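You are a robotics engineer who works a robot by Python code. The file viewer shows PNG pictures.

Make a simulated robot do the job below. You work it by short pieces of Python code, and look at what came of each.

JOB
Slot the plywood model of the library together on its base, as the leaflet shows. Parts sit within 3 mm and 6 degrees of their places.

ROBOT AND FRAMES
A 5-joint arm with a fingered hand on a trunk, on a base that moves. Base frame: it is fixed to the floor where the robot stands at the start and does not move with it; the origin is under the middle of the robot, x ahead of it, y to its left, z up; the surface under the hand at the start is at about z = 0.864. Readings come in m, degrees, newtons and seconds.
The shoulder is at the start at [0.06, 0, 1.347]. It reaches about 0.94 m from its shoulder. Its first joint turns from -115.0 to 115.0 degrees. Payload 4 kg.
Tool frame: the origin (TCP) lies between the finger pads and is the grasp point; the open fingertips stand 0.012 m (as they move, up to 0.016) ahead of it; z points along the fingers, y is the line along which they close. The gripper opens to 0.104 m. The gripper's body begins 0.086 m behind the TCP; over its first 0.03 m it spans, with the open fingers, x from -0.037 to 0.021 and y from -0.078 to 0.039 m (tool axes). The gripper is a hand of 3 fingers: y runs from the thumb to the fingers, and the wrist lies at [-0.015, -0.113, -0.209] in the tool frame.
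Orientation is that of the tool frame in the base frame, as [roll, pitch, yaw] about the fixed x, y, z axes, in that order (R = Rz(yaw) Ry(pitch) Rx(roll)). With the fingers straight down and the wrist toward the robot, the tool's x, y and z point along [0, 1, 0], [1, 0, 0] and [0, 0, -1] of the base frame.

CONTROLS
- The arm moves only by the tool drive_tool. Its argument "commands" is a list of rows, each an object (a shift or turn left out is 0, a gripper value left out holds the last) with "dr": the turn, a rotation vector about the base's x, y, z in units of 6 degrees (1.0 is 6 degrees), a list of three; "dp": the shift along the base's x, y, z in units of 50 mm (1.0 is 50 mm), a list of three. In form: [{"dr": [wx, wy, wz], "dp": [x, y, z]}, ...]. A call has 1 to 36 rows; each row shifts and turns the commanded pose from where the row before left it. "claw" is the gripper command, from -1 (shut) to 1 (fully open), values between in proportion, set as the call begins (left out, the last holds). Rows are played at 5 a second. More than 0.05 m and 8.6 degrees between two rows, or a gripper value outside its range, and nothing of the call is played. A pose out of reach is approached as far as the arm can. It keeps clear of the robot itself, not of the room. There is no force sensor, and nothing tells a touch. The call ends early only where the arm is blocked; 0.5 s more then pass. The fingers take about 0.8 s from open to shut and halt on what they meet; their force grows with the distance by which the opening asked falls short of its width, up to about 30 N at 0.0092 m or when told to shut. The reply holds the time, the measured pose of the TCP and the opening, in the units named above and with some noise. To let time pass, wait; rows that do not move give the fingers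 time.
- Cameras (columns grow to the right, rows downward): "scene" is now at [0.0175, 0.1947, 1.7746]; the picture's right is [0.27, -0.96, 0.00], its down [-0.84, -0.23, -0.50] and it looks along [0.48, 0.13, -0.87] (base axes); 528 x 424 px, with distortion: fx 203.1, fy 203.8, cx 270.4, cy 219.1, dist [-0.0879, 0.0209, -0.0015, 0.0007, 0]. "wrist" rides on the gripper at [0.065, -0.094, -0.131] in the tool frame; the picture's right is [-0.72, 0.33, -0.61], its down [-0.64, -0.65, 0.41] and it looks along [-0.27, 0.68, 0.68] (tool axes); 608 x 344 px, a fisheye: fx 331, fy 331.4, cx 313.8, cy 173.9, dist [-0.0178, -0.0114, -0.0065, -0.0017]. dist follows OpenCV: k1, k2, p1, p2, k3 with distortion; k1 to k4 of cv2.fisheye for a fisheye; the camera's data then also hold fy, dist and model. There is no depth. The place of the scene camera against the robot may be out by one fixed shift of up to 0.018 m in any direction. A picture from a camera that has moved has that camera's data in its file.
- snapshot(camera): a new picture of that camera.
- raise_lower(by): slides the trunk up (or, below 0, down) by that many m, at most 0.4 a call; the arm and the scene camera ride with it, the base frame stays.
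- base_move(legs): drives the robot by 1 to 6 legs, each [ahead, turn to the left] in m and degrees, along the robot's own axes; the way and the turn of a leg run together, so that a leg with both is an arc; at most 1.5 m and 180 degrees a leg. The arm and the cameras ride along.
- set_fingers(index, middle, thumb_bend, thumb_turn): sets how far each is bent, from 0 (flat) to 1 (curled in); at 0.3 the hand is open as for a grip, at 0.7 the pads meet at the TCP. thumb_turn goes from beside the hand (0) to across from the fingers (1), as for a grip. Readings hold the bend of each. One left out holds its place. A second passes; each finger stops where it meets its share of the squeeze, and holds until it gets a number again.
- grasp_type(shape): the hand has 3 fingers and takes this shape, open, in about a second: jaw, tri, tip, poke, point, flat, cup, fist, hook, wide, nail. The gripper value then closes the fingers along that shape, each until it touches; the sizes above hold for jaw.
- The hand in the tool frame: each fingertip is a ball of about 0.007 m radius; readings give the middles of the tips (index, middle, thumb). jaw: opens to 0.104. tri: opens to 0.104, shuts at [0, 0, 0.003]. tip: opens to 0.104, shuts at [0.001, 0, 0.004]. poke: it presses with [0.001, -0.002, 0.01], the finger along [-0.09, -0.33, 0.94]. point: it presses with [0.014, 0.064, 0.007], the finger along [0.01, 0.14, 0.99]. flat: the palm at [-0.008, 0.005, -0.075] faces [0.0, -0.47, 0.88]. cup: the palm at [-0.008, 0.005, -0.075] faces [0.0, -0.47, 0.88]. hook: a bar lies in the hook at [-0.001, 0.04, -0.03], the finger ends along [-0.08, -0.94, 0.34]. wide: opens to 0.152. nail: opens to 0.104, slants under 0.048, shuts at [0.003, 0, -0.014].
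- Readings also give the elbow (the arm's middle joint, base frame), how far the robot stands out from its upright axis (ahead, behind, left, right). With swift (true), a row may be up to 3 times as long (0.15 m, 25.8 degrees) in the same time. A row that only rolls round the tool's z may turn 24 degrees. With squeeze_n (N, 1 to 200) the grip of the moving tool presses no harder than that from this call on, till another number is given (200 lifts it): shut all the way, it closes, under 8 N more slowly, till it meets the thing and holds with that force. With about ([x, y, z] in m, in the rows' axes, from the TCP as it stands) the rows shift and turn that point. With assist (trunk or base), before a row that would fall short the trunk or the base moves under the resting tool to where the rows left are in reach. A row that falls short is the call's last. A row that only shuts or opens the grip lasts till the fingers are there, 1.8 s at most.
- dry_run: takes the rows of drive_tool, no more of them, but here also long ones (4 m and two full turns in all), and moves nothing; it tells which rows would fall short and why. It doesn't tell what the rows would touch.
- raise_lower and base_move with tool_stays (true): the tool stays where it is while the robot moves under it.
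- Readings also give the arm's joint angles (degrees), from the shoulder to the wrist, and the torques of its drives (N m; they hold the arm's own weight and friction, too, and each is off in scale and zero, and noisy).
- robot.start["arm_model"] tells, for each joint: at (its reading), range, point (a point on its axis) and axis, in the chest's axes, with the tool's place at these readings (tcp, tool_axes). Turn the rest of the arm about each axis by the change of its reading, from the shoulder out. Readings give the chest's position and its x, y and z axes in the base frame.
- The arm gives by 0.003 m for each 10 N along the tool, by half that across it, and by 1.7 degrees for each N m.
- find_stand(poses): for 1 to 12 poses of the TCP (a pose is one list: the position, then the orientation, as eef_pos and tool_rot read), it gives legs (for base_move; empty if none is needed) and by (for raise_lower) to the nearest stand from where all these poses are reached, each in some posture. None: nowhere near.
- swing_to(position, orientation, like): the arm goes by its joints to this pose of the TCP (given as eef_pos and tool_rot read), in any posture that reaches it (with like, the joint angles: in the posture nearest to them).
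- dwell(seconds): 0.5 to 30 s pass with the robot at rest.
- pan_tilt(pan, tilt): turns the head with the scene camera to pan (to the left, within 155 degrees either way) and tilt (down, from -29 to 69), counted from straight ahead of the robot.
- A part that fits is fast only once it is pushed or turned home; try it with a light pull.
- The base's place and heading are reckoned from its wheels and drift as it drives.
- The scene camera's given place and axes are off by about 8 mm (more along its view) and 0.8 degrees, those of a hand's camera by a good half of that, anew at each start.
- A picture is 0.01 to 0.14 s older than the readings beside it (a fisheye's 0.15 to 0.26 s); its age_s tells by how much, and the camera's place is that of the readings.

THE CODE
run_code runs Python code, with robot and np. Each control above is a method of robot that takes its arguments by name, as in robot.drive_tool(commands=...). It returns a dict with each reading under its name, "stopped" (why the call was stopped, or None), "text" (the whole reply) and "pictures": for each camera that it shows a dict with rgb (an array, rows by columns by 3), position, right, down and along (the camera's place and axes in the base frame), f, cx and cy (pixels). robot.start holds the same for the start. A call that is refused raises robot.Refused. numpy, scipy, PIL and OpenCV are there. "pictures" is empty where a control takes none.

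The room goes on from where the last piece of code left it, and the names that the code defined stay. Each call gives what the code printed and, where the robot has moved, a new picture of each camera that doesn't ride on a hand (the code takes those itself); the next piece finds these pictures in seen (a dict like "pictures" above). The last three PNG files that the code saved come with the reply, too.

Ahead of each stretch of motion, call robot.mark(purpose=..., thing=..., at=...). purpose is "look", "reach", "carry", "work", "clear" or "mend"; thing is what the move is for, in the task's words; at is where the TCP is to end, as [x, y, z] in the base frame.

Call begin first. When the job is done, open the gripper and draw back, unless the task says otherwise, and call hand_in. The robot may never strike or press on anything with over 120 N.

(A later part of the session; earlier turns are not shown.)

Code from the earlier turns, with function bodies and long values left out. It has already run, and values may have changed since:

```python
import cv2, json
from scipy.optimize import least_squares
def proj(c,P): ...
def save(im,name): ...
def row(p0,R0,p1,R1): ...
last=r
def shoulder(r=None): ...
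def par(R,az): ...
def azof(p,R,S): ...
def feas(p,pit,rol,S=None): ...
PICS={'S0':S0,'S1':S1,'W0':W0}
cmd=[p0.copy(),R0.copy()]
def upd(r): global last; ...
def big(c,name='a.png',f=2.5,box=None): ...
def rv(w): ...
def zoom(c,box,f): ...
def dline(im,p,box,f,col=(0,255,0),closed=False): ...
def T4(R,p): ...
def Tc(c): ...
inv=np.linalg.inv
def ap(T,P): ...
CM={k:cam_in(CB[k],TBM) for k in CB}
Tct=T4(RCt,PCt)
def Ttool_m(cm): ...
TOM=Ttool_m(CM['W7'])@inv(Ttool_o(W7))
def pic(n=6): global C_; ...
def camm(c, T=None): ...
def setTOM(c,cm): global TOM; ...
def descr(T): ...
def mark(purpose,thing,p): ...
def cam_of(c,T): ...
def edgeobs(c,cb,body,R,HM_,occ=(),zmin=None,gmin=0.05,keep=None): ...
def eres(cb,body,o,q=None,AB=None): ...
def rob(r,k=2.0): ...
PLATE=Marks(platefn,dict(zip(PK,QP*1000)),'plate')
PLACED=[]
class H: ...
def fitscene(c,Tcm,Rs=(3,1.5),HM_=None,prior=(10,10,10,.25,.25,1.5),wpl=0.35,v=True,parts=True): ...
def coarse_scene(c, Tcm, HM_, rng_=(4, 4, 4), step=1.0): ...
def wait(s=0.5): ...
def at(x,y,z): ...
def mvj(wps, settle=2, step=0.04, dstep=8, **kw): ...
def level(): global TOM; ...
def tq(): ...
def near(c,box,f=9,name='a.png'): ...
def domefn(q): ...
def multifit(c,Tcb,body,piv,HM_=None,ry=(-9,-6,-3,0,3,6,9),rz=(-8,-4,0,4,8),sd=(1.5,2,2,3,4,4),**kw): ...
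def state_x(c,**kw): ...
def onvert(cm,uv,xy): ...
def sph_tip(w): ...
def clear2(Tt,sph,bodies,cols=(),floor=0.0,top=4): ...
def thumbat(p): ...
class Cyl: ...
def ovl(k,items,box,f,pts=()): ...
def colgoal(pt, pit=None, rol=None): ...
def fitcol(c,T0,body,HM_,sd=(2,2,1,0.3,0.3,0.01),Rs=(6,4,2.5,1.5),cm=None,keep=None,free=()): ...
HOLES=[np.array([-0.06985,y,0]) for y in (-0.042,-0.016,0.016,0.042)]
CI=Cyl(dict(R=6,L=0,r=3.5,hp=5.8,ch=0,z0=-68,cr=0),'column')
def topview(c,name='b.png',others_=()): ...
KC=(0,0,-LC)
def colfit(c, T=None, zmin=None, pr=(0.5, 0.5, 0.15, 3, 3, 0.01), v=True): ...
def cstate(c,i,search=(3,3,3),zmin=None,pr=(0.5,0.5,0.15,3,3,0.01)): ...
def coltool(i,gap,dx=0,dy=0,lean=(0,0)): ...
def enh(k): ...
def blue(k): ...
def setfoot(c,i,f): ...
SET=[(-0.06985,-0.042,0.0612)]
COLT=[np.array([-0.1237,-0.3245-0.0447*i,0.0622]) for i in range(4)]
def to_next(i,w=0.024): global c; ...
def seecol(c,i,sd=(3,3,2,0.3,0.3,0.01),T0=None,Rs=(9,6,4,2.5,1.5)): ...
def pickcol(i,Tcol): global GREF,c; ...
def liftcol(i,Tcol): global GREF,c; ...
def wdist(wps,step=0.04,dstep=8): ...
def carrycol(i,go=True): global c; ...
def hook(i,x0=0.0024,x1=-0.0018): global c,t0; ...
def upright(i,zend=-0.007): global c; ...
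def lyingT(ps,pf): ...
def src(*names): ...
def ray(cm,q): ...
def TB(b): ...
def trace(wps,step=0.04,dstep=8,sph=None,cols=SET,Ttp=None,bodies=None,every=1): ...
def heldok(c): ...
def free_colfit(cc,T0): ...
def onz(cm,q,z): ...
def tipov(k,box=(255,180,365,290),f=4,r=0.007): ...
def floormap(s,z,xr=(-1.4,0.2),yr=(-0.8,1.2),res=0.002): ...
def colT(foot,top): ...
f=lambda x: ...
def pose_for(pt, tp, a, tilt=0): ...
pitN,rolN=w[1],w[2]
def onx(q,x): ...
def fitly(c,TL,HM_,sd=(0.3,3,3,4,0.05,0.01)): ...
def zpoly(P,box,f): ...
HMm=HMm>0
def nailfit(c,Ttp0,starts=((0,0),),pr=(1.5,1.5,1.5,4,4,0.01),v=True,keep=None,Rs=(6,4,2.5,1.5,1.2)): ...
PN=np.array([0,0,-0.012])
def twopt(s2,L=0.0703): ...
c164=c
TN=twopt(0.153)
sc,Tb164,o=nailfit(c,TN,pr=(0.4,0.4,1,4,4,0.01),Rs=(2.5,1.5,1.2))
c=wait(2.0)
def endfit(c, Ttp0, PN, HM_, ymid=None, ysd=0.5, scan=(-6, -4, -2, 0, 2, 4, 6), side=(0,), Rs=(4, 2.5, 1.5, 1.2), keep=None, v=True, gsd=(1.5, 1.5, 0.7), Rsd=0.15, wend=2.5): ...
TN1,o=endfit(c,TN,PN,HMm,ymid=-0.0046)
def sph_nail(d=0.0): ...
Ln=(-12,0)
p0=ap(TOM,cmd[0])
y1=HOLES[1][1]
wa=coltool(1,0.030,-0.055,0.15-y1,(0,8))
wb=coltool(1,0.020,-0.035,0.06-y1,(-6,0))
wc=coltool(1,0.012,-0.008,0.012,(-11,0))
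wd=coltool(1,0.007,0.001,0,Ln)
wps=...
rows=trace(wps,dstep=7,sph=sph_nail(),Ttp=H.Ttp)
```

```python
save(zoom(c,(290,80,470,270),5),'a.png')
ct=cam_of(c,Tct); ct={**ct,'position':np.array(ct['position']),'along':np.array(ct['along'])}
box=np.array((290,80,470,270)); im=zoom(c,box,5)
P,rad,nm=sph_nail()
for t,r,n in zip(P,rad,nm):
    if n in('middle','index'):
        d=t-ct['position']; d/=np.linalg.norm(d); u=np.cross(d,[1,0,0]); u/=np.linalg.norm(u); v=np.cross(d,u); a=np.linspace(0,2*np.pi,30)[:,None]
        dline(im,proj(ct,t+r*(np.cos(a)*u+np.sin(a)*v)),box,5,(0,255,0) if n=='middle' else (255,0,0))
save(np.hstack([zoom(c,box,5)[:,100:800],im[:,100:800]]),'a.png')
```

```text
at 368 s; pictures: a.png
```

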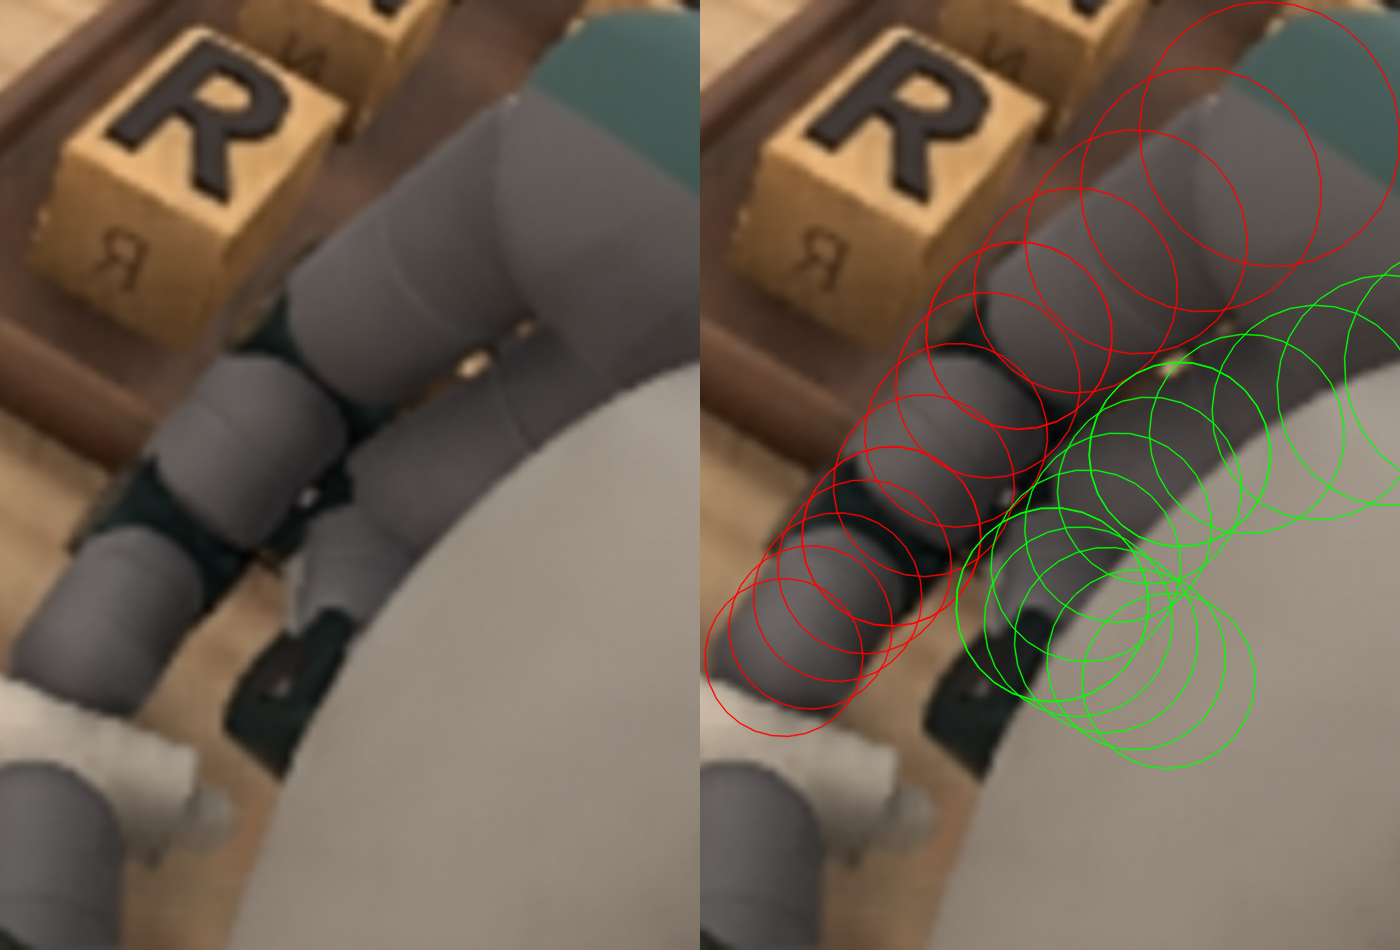

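```python
print((onx((370,220),-0.009)*1e3).round(1),(onx((384,184),-0.011)*1e3).round(1))
mD=tuple(onx((370,220),-0.009)); mP=tuple(onx((384,184),-0.011))
def sph_nail(d=0.0):
    S=[]
    def chain(pts,name):
        for (a,ra),(b,rb) in zip(pts[:-1],pts[1:]):
            for t in np.linspace(0,1,5): S.append((np.array(a)+(np.array(b)-np.array(a))*t,ra+(rb-ra)*t,name))
    chain([((0.003,-0.0165-d,-0.0144),0.008),((0.003,-0.039-d,-0.018),0.010),((0.003,-0.047-0.4*d,-0.055),0.011),((-0.002,-0.03,-0.08),0.02)],'thumb')
    chain([((0.004,0.0063+d,-0.014),0.0075),((0.004,0.017+0.8*d,-0.025),0.009),((0.007,0.033+0.5*d,-0.040),0.009),((0.012,0.03,-0.075),0.011)],'index')
    chain([((-0.009,-0.003,-0.052),0.007),(mD,0.009),(mP,0.0095),((-0.017,0.03,-0.075),0.011)],'middle')
    for x in (-0.022,0.006): chain([((x,0.024,-0.10),0.016),((x,-0.063,-0.11),0.018)],'palm')
    return np.array([s[0] for s in S]),np.array([s[1] for s in S]),[s[2] for s in S]
for gap,ln in ((-0.003,(-5,0)),(-0.005,(-2,0)),(-0.009,(-1,0)),(-0.009,(0,0))):
    w=coltool(1,gap,0,0,ln); print(descr(w[3]),clear2(w[3],sph_nail(),PLACED,SET,top=3))
wps=[(p0+[0.003,-0.012,0.024],pitN,rolN-6,0.014),(np.array([-0.108,0.31,0.070]),9,-12,0.025),coltool(1,0.030,-0.048,0.15-y1,(0,8))[:3]+(0.028,),wb[:3]+(0.032,),wc[:3]+(0.026,),wd[:3]+(0.009,)]
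rows=trace(wps,dstep=7,sph=sph_nail(),Ttp=H.Ttp,every=3)
mark('carry','column 2',coltool(1,-0.009,0,0,(0,0))[0])
c=mvj(wps,dstep=7,settle=4); print(last['fingertips']); big(c,'b.png',2.2)
save(ovl(c['name'],[(CI,H.Tcb,(0,255,0))],(175,155,375,275),6),'a.png')
```

```text
[ -9.    3.4 -31.6] [-11.   28.5 -32.4]
p [-60.54 -19.84  51.92] yaw 50.49 pit 3.70 a -64.58 [(3.1, 'roof', 'middle'), (7.5, 'col0', 'thumb'), (16.6, 'front wall', 'middle')]
p [-57.68 -19.85  49.36] yaw 50.34 pit 1.78 a -62.26 [(0.0, 'roof', 'middle'), (5.4, 'col0', 'thumb'), (12.4, 'front wall', 'middle')]
p [-56.73 -19.85  45.14] yaw 50.31 pit 1.15 a -61.49 [(1.9, 'roof', 'middle'), (4.7, 'col0', 'thumb'), (10.9, 'front wall', 'middle')]
p [-55.79 -19.86  44.9 ] yaw 50.29 pit 0.51 a -60.72 [(1.3, 'roof', 'middle'), (4.0, 'col0', 'thumb'), (9.5, 'front wall', 'middle')]
0 p [-131.03  434.86    6.19] yaw 12.99 pit 0.81 a 24.15 wd 0.480 [-150.  487.   15.] [(12.3, 'floor', 'thumb')]
3 p [-122.35  389.24   35.46] yaw 23.64 pit 6.16 a 12.65 wd 0.461 [-150.  438.   32.] [(39.4, 'floor', 'thumb')]
6 p [-111.59  329.81   61.37] yaw 37.64 pit 8.59 a -3.25 wd 0.438 [-147.  369.   43.] [(63.1, 'floor', 'thumb')]
9 p [-107.09  279.96   72.61] yaw 51.20 pit 9.18 a -19.32 wd 0.404 [-143.  307.   40.] [(72.2, 'floor', 'thumb')]
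12 p [-105.73  234.9    76.53] yaw 63.04 pit 6.54 a -36.03 wd 0.364 [-137.  249.   33.] [(74.8, 'floor', 'thumb')]
15 p [-104.36  189.84   80.44] yaw 71.48 pit -0.55 a -52.39 wd 0.326 [-126.  190.   29.] [(78.3, 'floor', 'index')]
18 p [-101.61  134.49   81.07] yaw 70.91 pit -4.59 a -63.69 wd 0.293 [-115.  128.   27.] [(67.5, 'roof', 'thumb')]
21 p [-96.07  58.57  75.12] yaw 60.20 pit 3.51 a -65.93 wd 0.273 [-105.   60.   20.] [(46.7, 'roof', 'middle')]
24 p [-74.3   -7.45  67.62] yaw 52.53 pit 7.30 a -69.48 wd 0.288 [-78.  -4.  12.] [(21.0, 'roof', 'middle')]
26 p [-66.38 -19.83  62.65] yaw 51.13 pit 8.17 a -70.10 wd 0.296 [-69. -16.   7.] [(12.0, 'col0', 'thumb')]
W166 t 374.0   open 0.006 J [-48.7, 27.5, 142.7, -69.5, -71.0]
[[0.0044, 0.0072, -0.0133], [-0.0088, -0.0028, -0.0525], [0.003, -0.0155, -0.0144]]
at 374 s; pictures: scene, b.png, a.png
```

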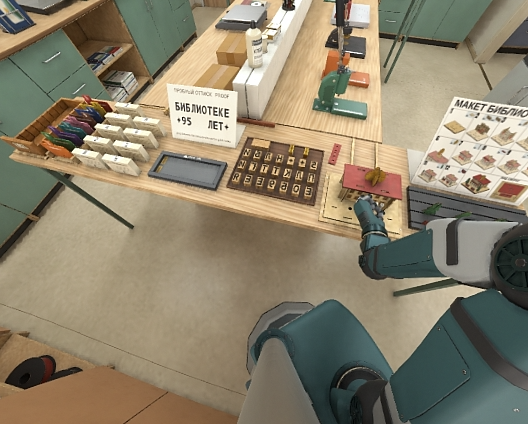

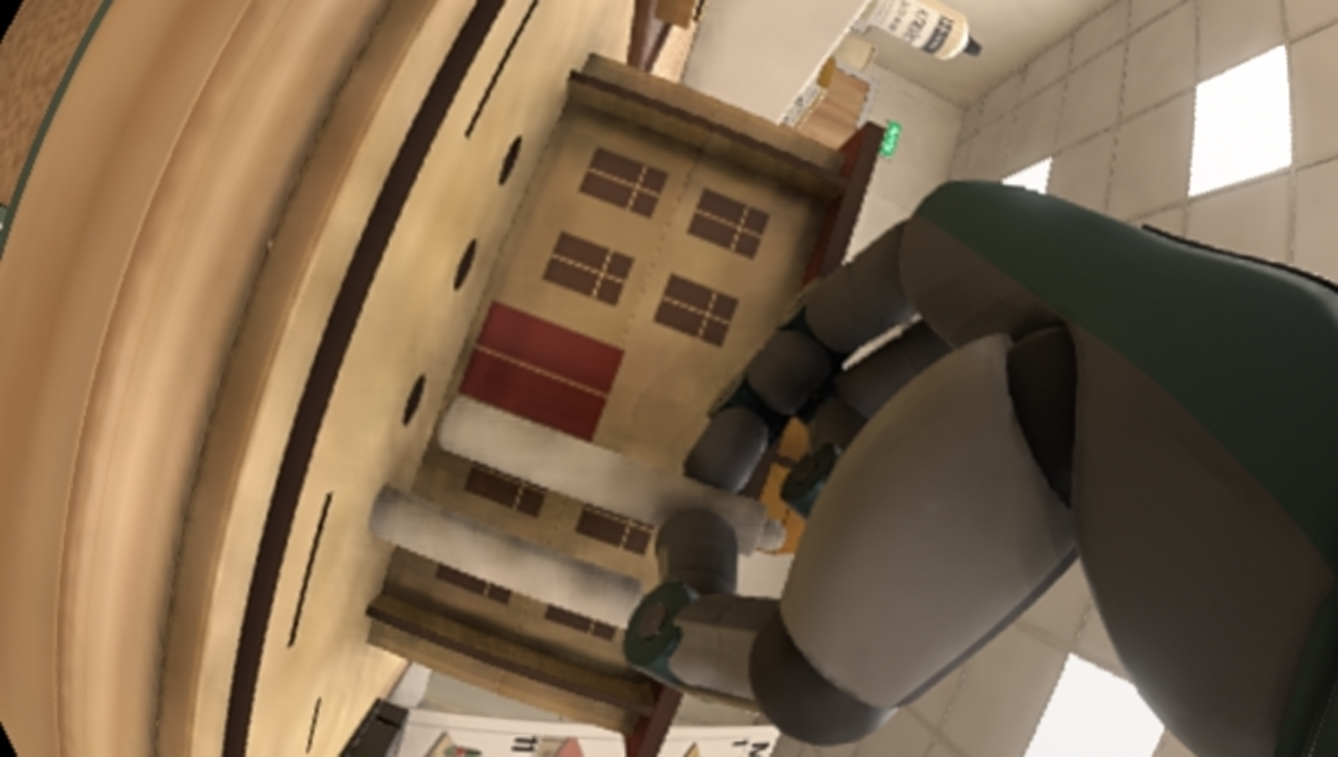

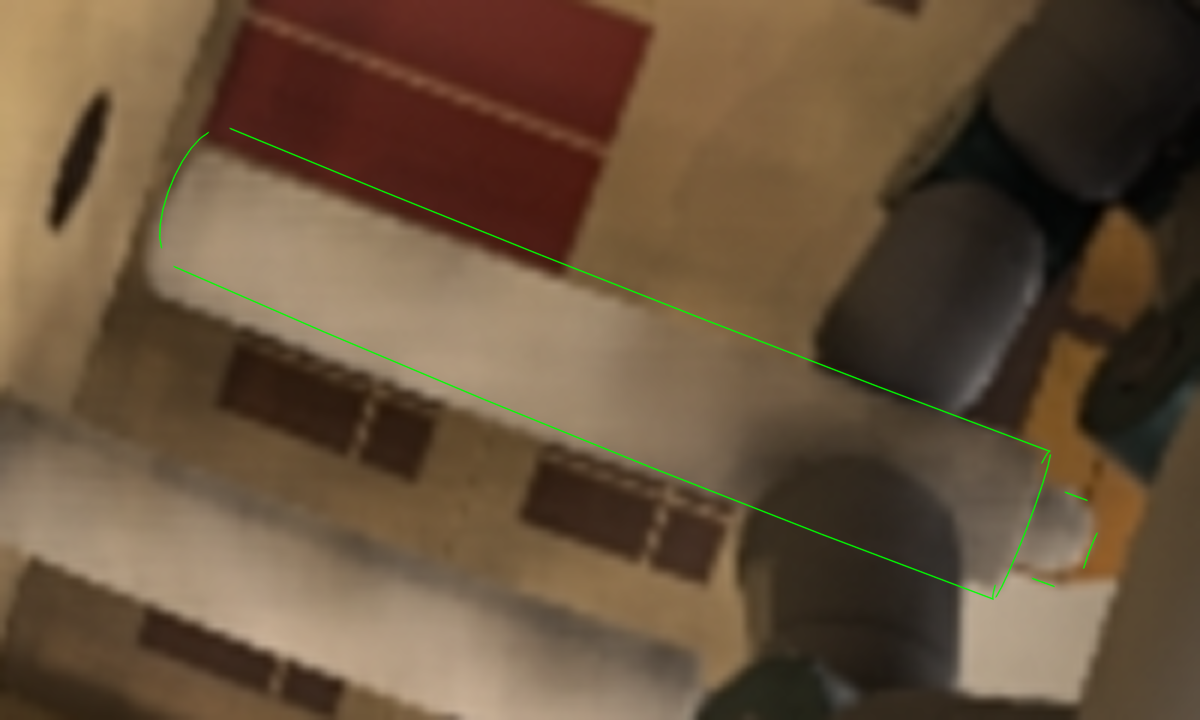

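```python
def colmask(c,Tcb,dil=7):
    cb=cam_of(c,Tcb); a=np.linspace(0,2*np.pi,16); P=np.vstack([np.c_[0.006*np.cos(a),0.006*np.sin(a),np.full(16,z)] for z in (-0.0703,-0.035,0.006)])
    m=np.zeros((344,608),np.uint8); q=np.round(proj(cb,P)).astype(np.int32)
    for k in (0,1): cv2.fillConvexPoly(m,cv2.convexHull(q[16*k:16*k+32]),1)
    return cv2.dilate(m,np.ones((dil,dil)))>0
def nstate(c,i,search=(3,3,3),zmin=None,HMh=None,PN_=None,scan=(-4,-2,0,2,4),side=(-2,0,2),ymid=-0.005,f=9):
    HMh=HMm if HMh is None else HMh; PN_=PN if PN_ is None else PN_
    T=Tc(camm(c)); M=HMh|colmask(c,H.Tcb,7)
    for x,y,z in SET: M=M|colmask(c,inv(at(x,y,z))@T,7)
    T=coarse_scene(c,T,M,search) if search else T
    T,_=fitscene(c,T,HM_=M,wpl=0.35); cm=cam_of(c,T); CM[c['name']]=cm; Tt=Ttool_m(cm)
    print('  tool',descr(Tt),('vis-aim %s'%((Tt[:3,3]-c['aim'][:3,3])*1000).round(2)) if 'aim' in c else ''); setTOM(c,cm)
    keep=None if zmin is None else (lambda P,Tb:ap(T@inv(Tb),P)[:,2]>zmin)
    H.Ttp,H.o=endfit(c,H.Ttp,PN_,HMh,ymid=ymid,scan=scan,side=side,keep=keep); H.Tcb=inv(H.Ttp)@Tct
    H.T=T@inv(H.Tcb); H.err=(ap(H.T,KC)-HOLES[i])*1e3
    print('  foot - hole',H.err.round(2),'lean',np.degrees(H.T[:2,2]).round(2))
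    q=proj(cm,np.array([HOLES[i]]))[0].astype(int); box=(q[0]-18,q[1]-25,q[0]+32,q[1]+25); q2=proj(cam_of(c,H.Tcb),np.zeros((1,3)))[0].astype(int)
    save(np.hstack([zoom(c,box,f),ovl(c['name'],[(CI,H.Tcb,(0,255,255)),(PLATE,T,(0,255,0))],box,f,[H.o]),ovl(c['name'],[(CI,H.Tcb,(0,255,255))],(q2[0]-30,q2[1]-25,q2[0]+20,q2[1]+25),f,[H.o])]),'a.png'); return cm
cm=nstate(c,1,search=(5,5,5)); T=Tc(cm)
save(ovl(c['name'],[(CI,H.Tcb,(0,255,255)),(PLATE,T,(0,255,0)),(CI,inv(at(*SET[0]))@T,(255,255,0))]+[(b,inv(Tp)@T,(255,0,255)) for b,Tp in PLACED if b.name=='front wall'],(120,20,400,330),3.6),'b.png')
```

```text
scene plate:258/0.15 front wall:511/0.15 side wall L:144/0.58 side wall R:135/0.83 roof:61/0.48 e [ 1.26 -0.12 -0.21 -0.21  0.19  0.04] sd [0.13 0.07 0.06 0.03 0.04 0.08]
  tool p [-67.89 -19.33  65.73] yaw 50.85 pit 8.59 a -70.02 vis-aim [-1.51  0.5   3.08]
  116.6 n 136 foot 9 dR -0.08 grip [  2.1  -5.4 -12.7] foot [52.7 -8.4 16. ] a_up -60.5 side 3.0
  116.6 n 136 foot 9 dR -0.08 grip [  2.1  -5.4 -12.7] foot [52.7 -8.4 16. ] a_up -60.5 side 3.0
  116.6 n 136 foot 9 dR -0.08 grip [  2.1  -5.4 -12.7] foot [52.7 -8.4 16. ] a_up -60.5 side 3.0
  foot - hole [-0.42 -1.47 10.08] lean [-10.81   1.72]
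at 374 s; pictures: a.png, b.png
```

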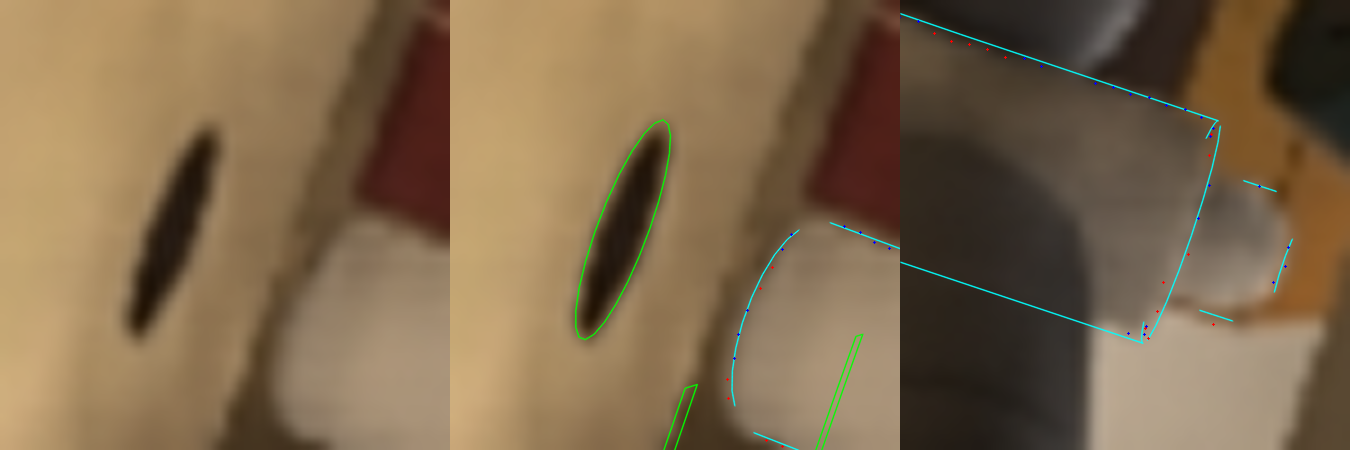

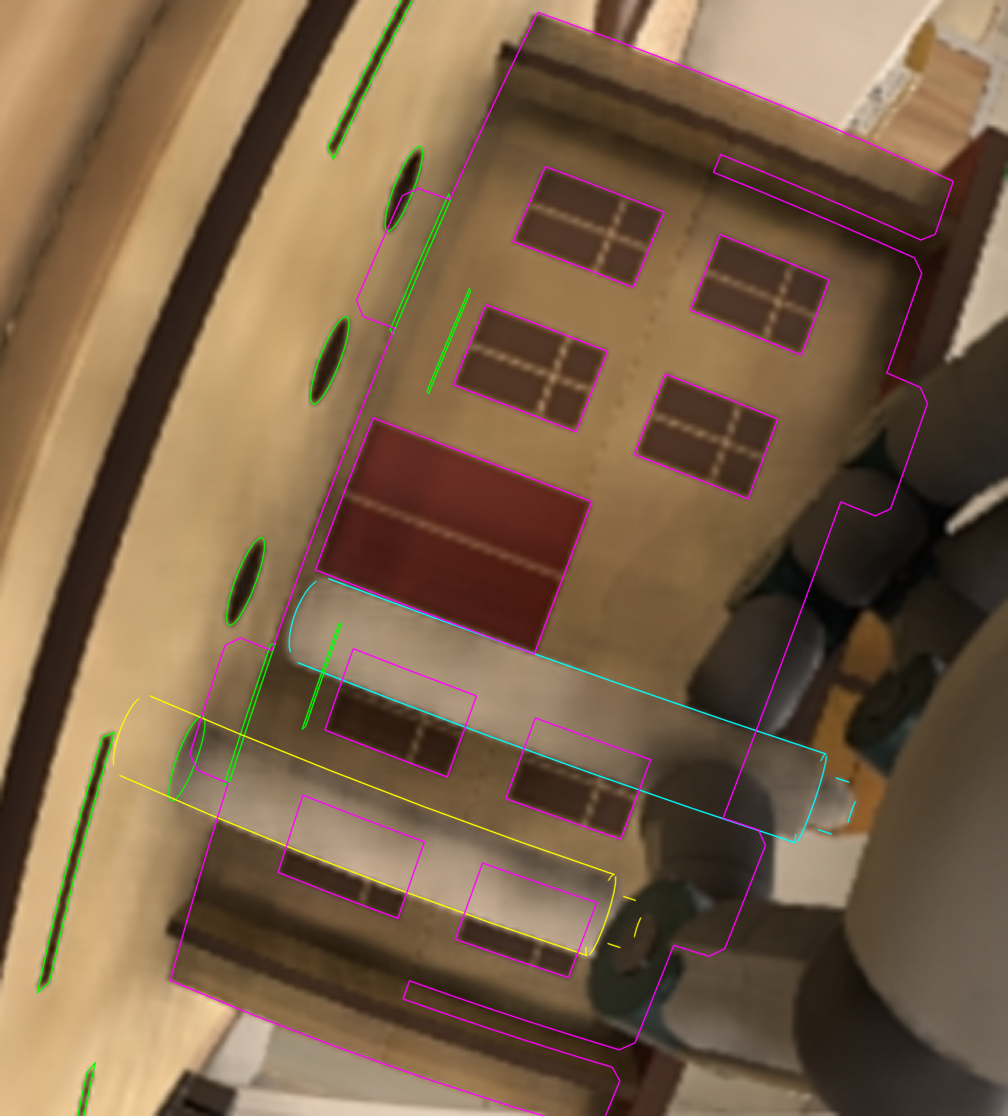

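```python
level(); mark('work','column 2',coltool(1,-0.009,0,0,(0,0))[0]); t0=tq()
W_=[coltool(1,0.0045,0.0030,0,Ln)+(0.007,),coltool(1,0.0011,0.0032,0,Ln)]
c=mvj([w[:3]+w[4:] for w in W_],settle=4); print((tq()-t0).round(2)); cm=nstate(c,1,zmin=0.0005,scan=(-2,0,2),side=(0,))
```

```text
W167 t 375.5   open 0.006 J [-48.7, 30.7, 141.9, -73.5, -69.0]
[ 0.01 -0.29  0.14 -0.03  0.01]
  scene plate:225/0.19 front wall:483/0.18 side wall L:145/0.40 side wall R:133/0.85 roof:55/0.33 e [-0.85 -0.11 -0.2  -0.13  0.26  0.16] sd [0.13 0.07 0.06 0.02 0.04 0.09]
  tool p [-64.89 -18.36  56.15] yaw 50.49 pit 11.14 a -69.97 vis-aim [ 0.58  1.28 -0.55]
  98.8 n 133 foot 0 dR -0.01 grip [  1.   -4.3 -11.6] foot [50.6 -6.8 18.9] a_up -58.4 side 2.5
  98.8 n 133 foot 0 dR -0.01 grip [  1.   -4.3 -11.6] foot [50.6 -6.8 18.9] a_up -58.4 side 2.5
  98.7 n 133 foot 0 dR -0.01 grip [  1.   -4.3 -11.6] foot [50.6 -6.8 18.9] a_up -58.4 side 2.5
  foot - hole [7.68 0.21 1.85] lean [-14.2    0.83]
at 375 s; pictures: scene, a.png
```

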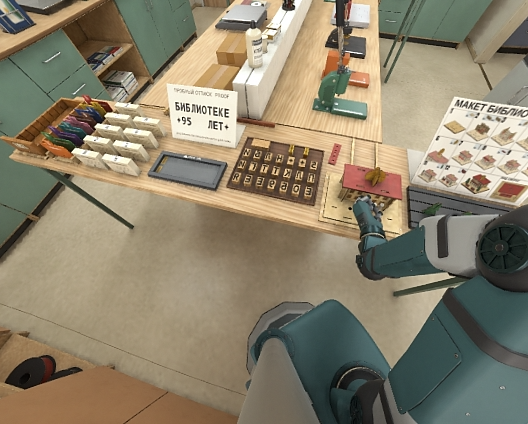

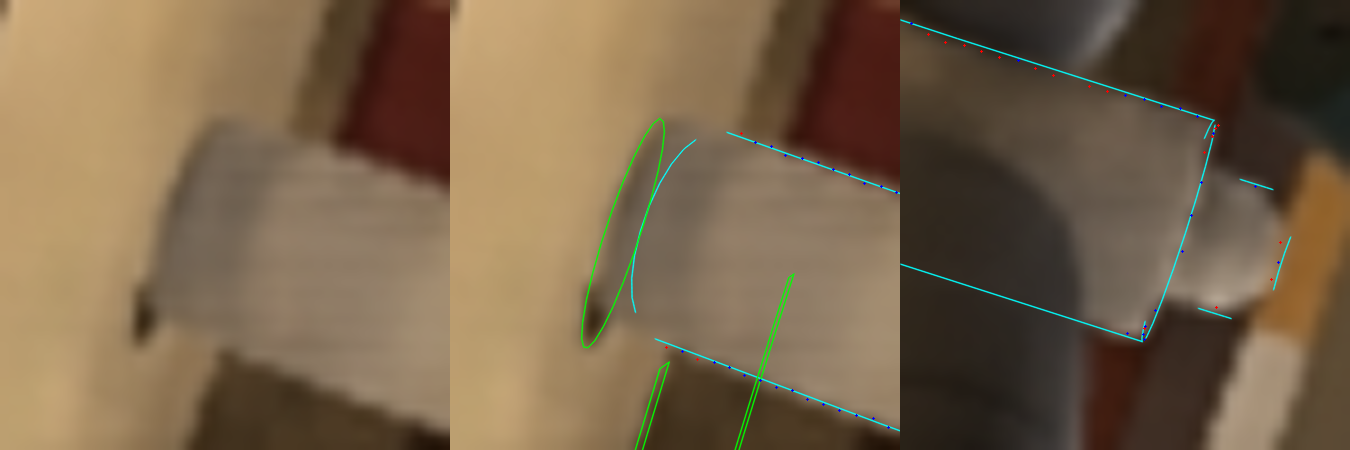

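```python
Tbad=H.Ttp
TN2,o=endfit(PICS['W166'],TN1,PN,HMm,ymid=-0.005,scan=(0,),side=(2,))
def shownail(c,i,Ttp,f=9,o=None):
    cm=CM[c['name']]; T=Tc(cm); Tcb=inv(Ttp)@Tct; Tm=T@inv(Tcb); print('  foot - hole',((ap(Tm,KC)-HOLES[i])*1e3).round(2),'lean',np.degrees(Tm[:2,2]).round(2))
    q=proj(cm,np.array([HOLES[i]]))[0].astype(int); box=(q[0]-18,q[1]-25,q[0]+32,q[1]+25); q2=proj(cam_of(c,Tcb),np.zeros((1,3)))[0].astype(int); P=[o] if o else []
    save(np.hstack([zoom(c,box,f),ovl(c['name'],[(CI,Tcb,(0,255,255)),(PLATE,T,(0,255,0))],box,f,P),ovl(c['name'],[(CI,Tcb,(0,255,255))],(q2[0]-30,q2[1]-25,q2[0]+20,q2[1]+25),f,P)]),'a.png')
H.Ttp=TN2; H.Tcb=inv(TN2)@Tct; shownail(c,1,TN2)
```

```text
116.6 n 136 foot 9 dR -0.08 grip [  2.1  -5.4 -12.7] foot [52.7 -8.4 16. ] a_up -60.5 side 3.0
  foot - hole [4.12 1.45 0.56] lean [-12.35  -0.17]
at 375 s; pictures: a.png
```

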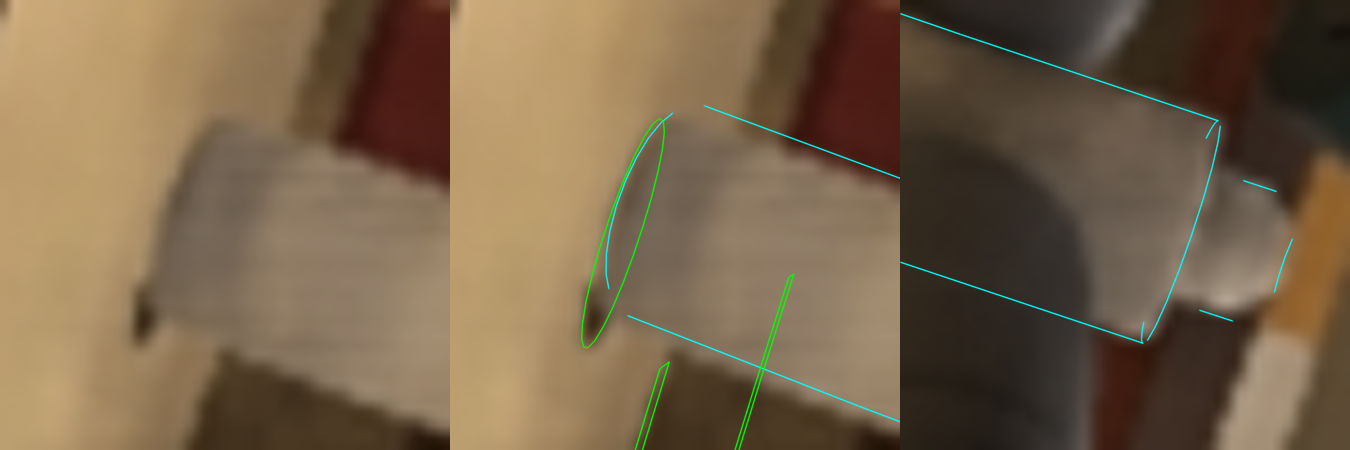

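```python
def shifts(ds,settle=4,dp=None,**kw):
    # several small shifts (mm, model frame) in one call, relative to now
    p,R=cmd; S=shoulder(); pit,rol=par(R,azof(p,R,S)); R0_=feas(p,pit,rol,S); rows=[]; pp,RR=p,R0_
    for k,d in enumerate(ds):
        p1=p+inv(TOM)[:3,:3]@(np.array(d[:3],float)*1e-3); R1=feas(p1,pit+(d[3] if len(d)>3 else 0),rol+(d[4] if len(d)>4 else 0),S); rows.append(row(pp,RR,p1,R1)); pp,RR=p1,R1
    aim=TOM@T4(RR@R0_.T@R,pp); r=upd(robot.drive_tool(commands=rows+[{'dp':[0,0,0]}]*settle,**kw)); c=pic(); c['aim']=aim
    print(c['name'],'t',r['time'],r['stopped'] or '','tq',[r['joint torques'][i] for i in (0,1,3,5,6)]); return c
def locn(c,search=(2,2,2),HMh=None):
    HMh=HMm if HMh is None else HMh; T=Tc(camm(c)); M=HMh|colmask(c,H.Tcb,11)
    for x,y,z in SET: M=M|colmask(c,inv(at(x,y,z))@T,7)
    T=coarse_scene(c,T,M,search) if search else T
    T,_=fitscene(c,T,HM_=M,wpl=0.35,v=False); cm=cam_of(c,T); CM[c['name']]=cm; Tt=Ttool_m(cm)
    print('  tool',descr(Tt),('vis-aim %s'%((Tt[:3,3]-c['aim'][:3,3])*1000).round(2)) if 'aim' in c else ''); setTOM(c,cm); return cm
level(); c=shifts([(-2.5,-0.4,-0.1),(-4.6,-0.7,-0.3),(-6.2,-0.7,-0.9)]); print((tq()-t0).round(2)); cm=locn(c); shownail(c,1,TN2)
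```

```text
W168 t 377.3  tq [-0.36, -12.75, -2.2, -1.14, 0.04]
[ 0.01 -0.14  0.41 -0.02 -0.02]
  tool p [-70.41 -19.53  53.84] yaw 50.48 pit 11.09 a -69.93 vis-aim [ 0.68 -0.47 -1.41]
  foot - hole [-1.45  0.27 -1.75] lean [-12.29  -0.16]
at 377 s; pictures: scene, a.png
```

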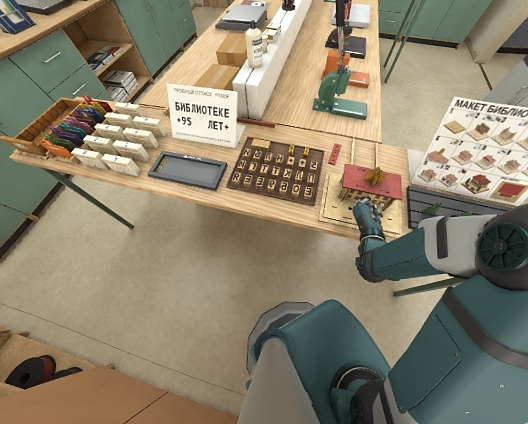

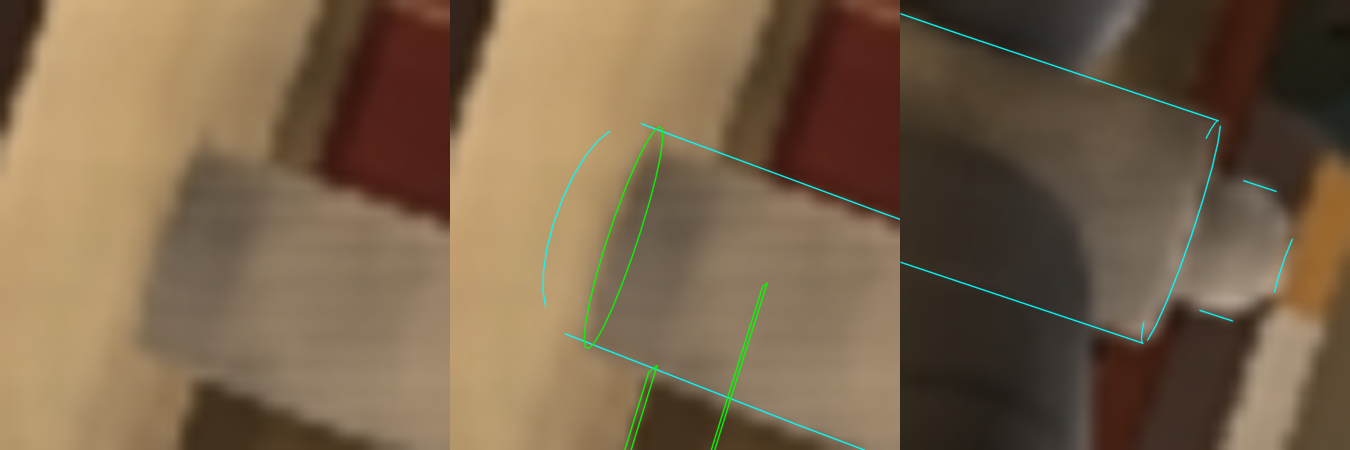

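```python
def setfootn(c,i,f,PN_):
    Tt=Ttool_m(CM[c['name']]); g=ap(H.Ttp,PN_); ft=ap(inv(Tt),HOLES[i]+np.array(f)*1e-3); a=(g-ft)/np.linalg.norm(g-ft); z=H.Ttp[:3,2]
    R=rv(np.cross(z,a))@H.Ttp[:3,:3]; H.Ttp=T4(R,g-R@np.array(PN_)); H.Tcb=inv(H.Ttp)@Tct; print('  lean',np.degrees((Tt@H.Ttp)[:2,2]).round(1),'foot',((ap(Tt@H.Ttp,KC)-HOLES[i])*1e3).round(2))
setfootn(c,1,(-0.1,-0.15,-1.5),PN); level()
W_=[coltool(1,-0.0024,-0.0003,0,(-10,0)),coltool(1,-0.0034,-0.0003,0,(-6.5,0)),coltool(1,-0.0046,-0.0002,0,(-3.5,0))]
for w in W_+[coltool(1,-0.009,0,0,(-2,0))]: print(descr(w[3]),clear2(w[3],sph_nail(),PLACED,SET,top=2))
c=mvj([w[:3] for w in W_],settle=3); print((tq()-t0).round(2),last['fingertips']); cm=locn(c); shownail(c,1,H.Ttp); big(c,'b.png',4,box=(150,120,400,320))
```

```text
lean [-13.6   0.3] foot [-0.11 -0.15 -1.44]
p [-67.04 -19.64  52.78] yaw 49.93 pit 8.94 a -66.88 [(11.2, 'roof', 'middle'), (12.8, 'col0', 'thumb')]
p [-63.64 -19.64  51.48] yaw 49.53 pit 6.65 a -64.15 [(6.2, 'roof', 'middle'), (10.4, 'col0', 'thumb')]
p [-60.67 -19.65  49.87] yaw 49.28 pit 4.70 a -61.85 [(2.1, 'roof', 'middle'), (8.0, 'col0', 'thumb')]
p [-59.05 -19.65  45.2 ] yaw 49.17 pit 3.72 a -60.71 [(2.1, 'roof', 'middle'), (6.8, 'col0', 'thumb')]
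W169 t 378.6   open 0.006 J [-48.6, 25.2, 139.7, -55.9, -68.6]
[-0.15  0.57 -0.46  0.01  0.04] [[0.0044, 0.0072, -0.0133], [-0.0088, -0.0028, -0.0525], [0.003, -0.0151, -0.0145]]
  tool p [-61.44 -19.65  49.7 ] yaw 49.07 pit 4.78 a -62.08 vis-aim [-0.77 -0.   -0.17]
  foot - hole [-0.74 -0.05 -4.81] lean [-3.73  0.11]
at 379 s; pictures: scene, a.png, b.png
```

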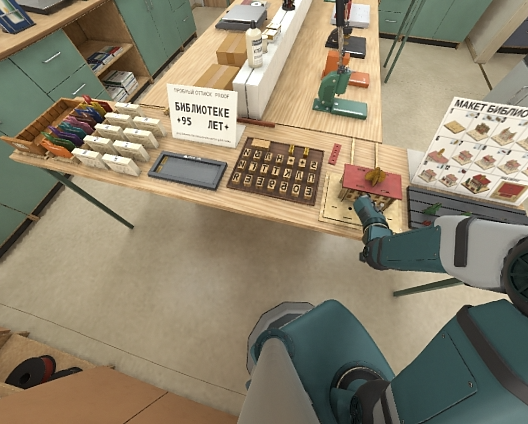

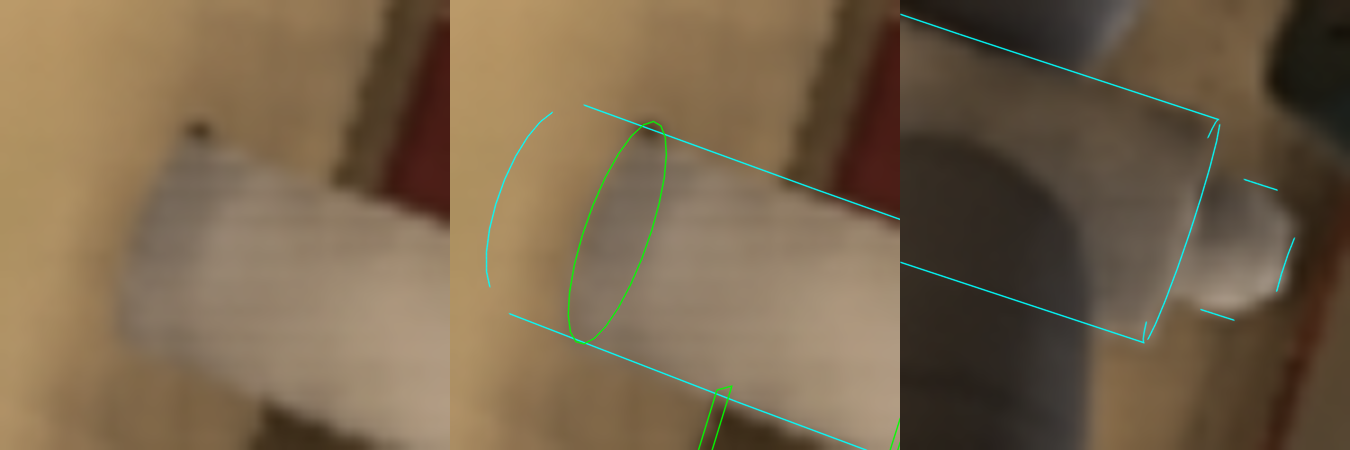

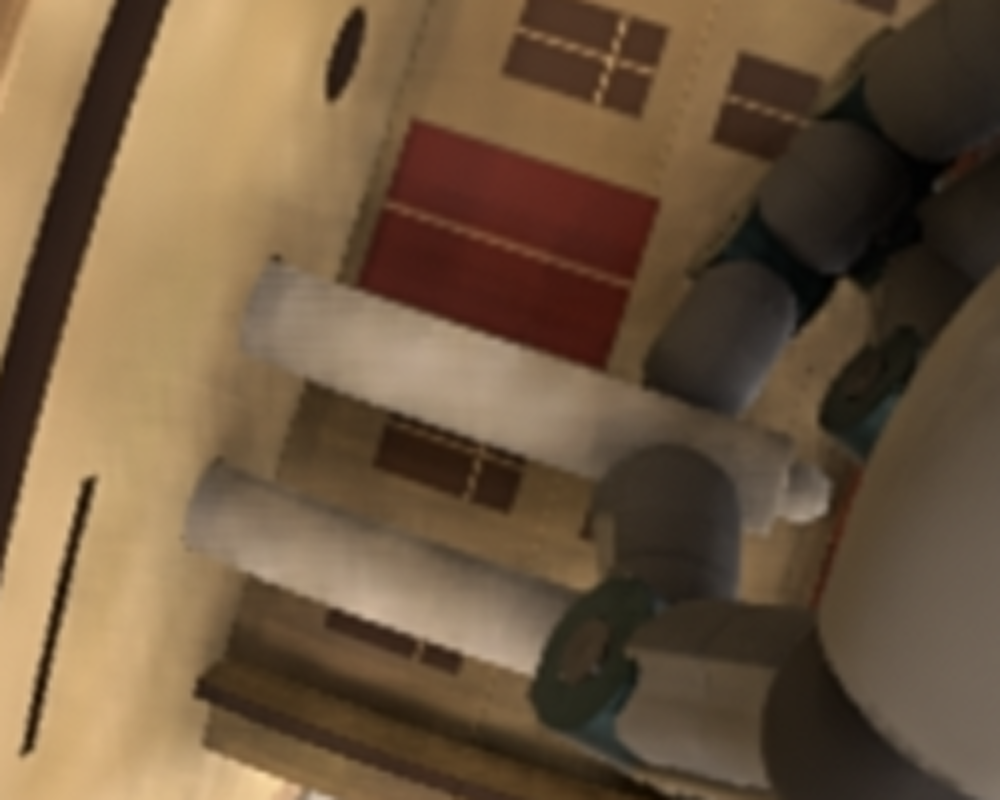

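```python
level(); t1=tq(); c=shifts([(1.1,0.1,-2.2),(2.1,0.1,-5.0)],settle=3); print((tq()-t1).round(2),last['fingertips']); cm=locn(c); shownail(c,1,H.Ttp)
```

```text
W170 t 380.1  tq [-0.45, -11.73, -2.34, -0.52, 0.11]
[0.07 0.31 0.73 0.59 0.01] [[0.0044, 0.0072, -0.0133], [-0.0087, -0.0035, -0.0553], [0.0029, -0.0139, -0.0149]]
  tool p [-60.59 -19.18  45.36] yaw 49.04 pit 4.85 a -62.10 vis-aim [-1.25  0.37  0.66]
  foot - hole [ 0.17  0.47 -9.16] lean [-3.79  0.06]
at 380 s; pictures: scene, a.png
```

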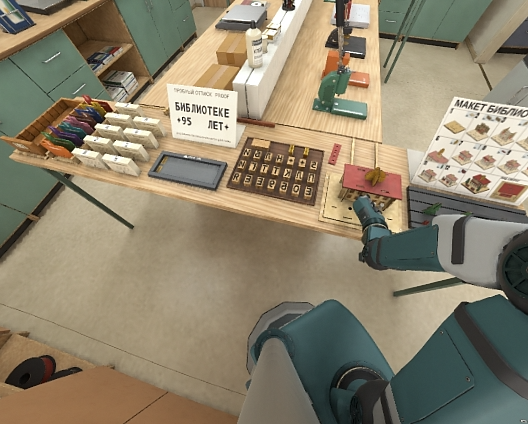

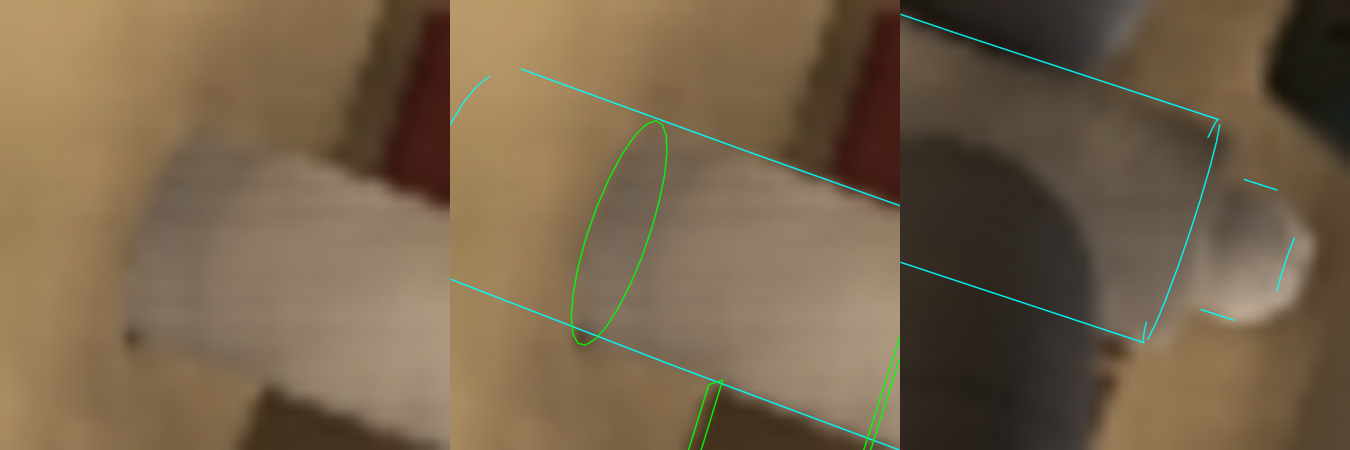

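```python
level(); c=shifts([(2.2,-0.2,-0.2)],settle=2); print((tq()-t1).round(2),last['fingertips']); cm=locn(c); shownail(c,1,H.Ttp)
GN=np.array([0.0023,0.0003,-0.0130])
SET2=SET+[(HOLES[1][0],HOLES[1][1],0.0612)]; print(SET2,COLT)
level(); p=ap(TOM,cmd[0]); pit,rol=par(cmd[1],azof(cmd[0],cmd[1],shoulder()))
def toholder(i,p,pit,rol,a=-58):
    top=COLT[i]; wh=pose_for(top+[0,0.012,0.010],GN,-58); wg=pose_for(top+[0,0.0,-0.012],GN,a); print(descr(wg[3]),wg[1:3])
    return [(p+[-0.013,0.011,0.007],pit,rol,0.010),(p+[-0.034,0.014,0.034],pit-3,rol,0.024),((-0.100,p[1]-0.06,0.100),wg[1]-4,wg[2]+3,0.045),((-0.120,top[1]+0.10,0.085),wg[1],wg[2],0.048),(wg[0]+[-0.003,0.022,0.014],wg[1],wg[2],0.036)]
wps=toholder(2,p,pit,rol); rows=trace(wps,step=0.035,sph=sph_nail(0.005),cols=SET2+[tuple(COLT[2]),tuple(COLT[3])])
```

```text
W171 t 380.8  tq [-0.4, -11.21, -2.61, -0.78, 0.12]
[0.12 0.83 0.46 0.33 0.02] [[0.0044, 0.0072, -0.0133], [-0.0087, -0.0035, -0.0553], [0.0029, -0.0146, -0.0151]]
  tool p [-58.6  -19.53  45.76] yaw 48.95 pit 4.74 a -62.08 vis-aim [-0.21 -0.15  0.6 ]
  foot - hole [ 2.08  0.06 -8.75] lean [-3.7   0.14]
[(-0.06985, -0.042, 0.0612), (np.float64(-0.06985), np.float64(-0.016), 0.0612)] [array([-0.1237, -0.3245,  0.0622]), array([-0.1237, -0.3692,  0.0622]), array([-0.1237, -0.4139,  0.0622]), array([-0.1237, -0.4586,  0.0622])]
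p [-122.26 -426.06   45.26] yaw 8.17 pit 0.00 a -58.00 (np.float64(27.961358541400628), np.float64(-69.39021243053938))
0 p [-65.1  -14.03  49.26] yaw 49.74 pit 4.60 a -61.93 wd 0.306  [(6.1, 'col1', 'index')]
1 p [-71.6   -8.53  52.76] yaw 50.37 pit 4.60 a -61.93 wd 0.299  [(12.2, 'col1', 'index')]
2 p [-82.1   -7.03  66.26] yaw 50.51 pit 3.59 a -60.81 wd 0.290  [(19.2, 'col1', 'index')]
3 p [-92.6   -5.53  79.76] yaw 50.68 pit 2.59 a -59.69 wd 0.281  [(31.2, 'col1', 'index')]
4 p [-96.3  -42.53  89.88] yaw 45.75 pit 0.96 a -56.45 wd 0.288  [(29.9, 'col1', 'index')]
5 p [-100.    -79.53  100.  ] yaw 40.83 pit -0.71 a -53.24 wd 0.299  [(41.3, 'col0', 'index')]
6 p [-104.   -126.41   97.  ] yaw 35.67 pit -0.56 a -54.19 wd 0.302  [(45.4, 'roof', 'index')]
7 p [-108.   -173.28   94.  ] yaw 30.65 pit -0.41 a -55.14 wd 0.310  [(50.4, 'roof', 'index')]
8 p [-112.   -220.15   91.  ] yaw 25.84 pit -0.26 a -56.09 wd 0.321  [(78.2, 'roof', 'index')]
9 p [-116.   -267.03   88.  ] yaw 21.32 pit -0.13 a -57.04 wd 0.337  [(84.7, 'floor', 'index')]
10 p [-120.  -313.9   85. ] yaw 17.11 pit 0.00 a -58.00 wd 0.356  [(81.5, 'floor', 'index')]
11 p [-121.75 -343.95   76.42] yaw 14.45 pit 0.00 a -58.00 wd 0.372  [(69.5, 'col2', 'thumb')]
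12 p [-123.51 -374.01   67.84] yaw 11.94 pit 0.00 a -58.00 wd 0.389  [(41.6, 'col2', 'thumb')]
13 p [-125.26 -404.06   59.26] yaw 9.56 pit 0.00 a -58.00 wd 0.407  [(13.1, 'col2', 'index')]
at 381 s; pictures: scene, a.png
```

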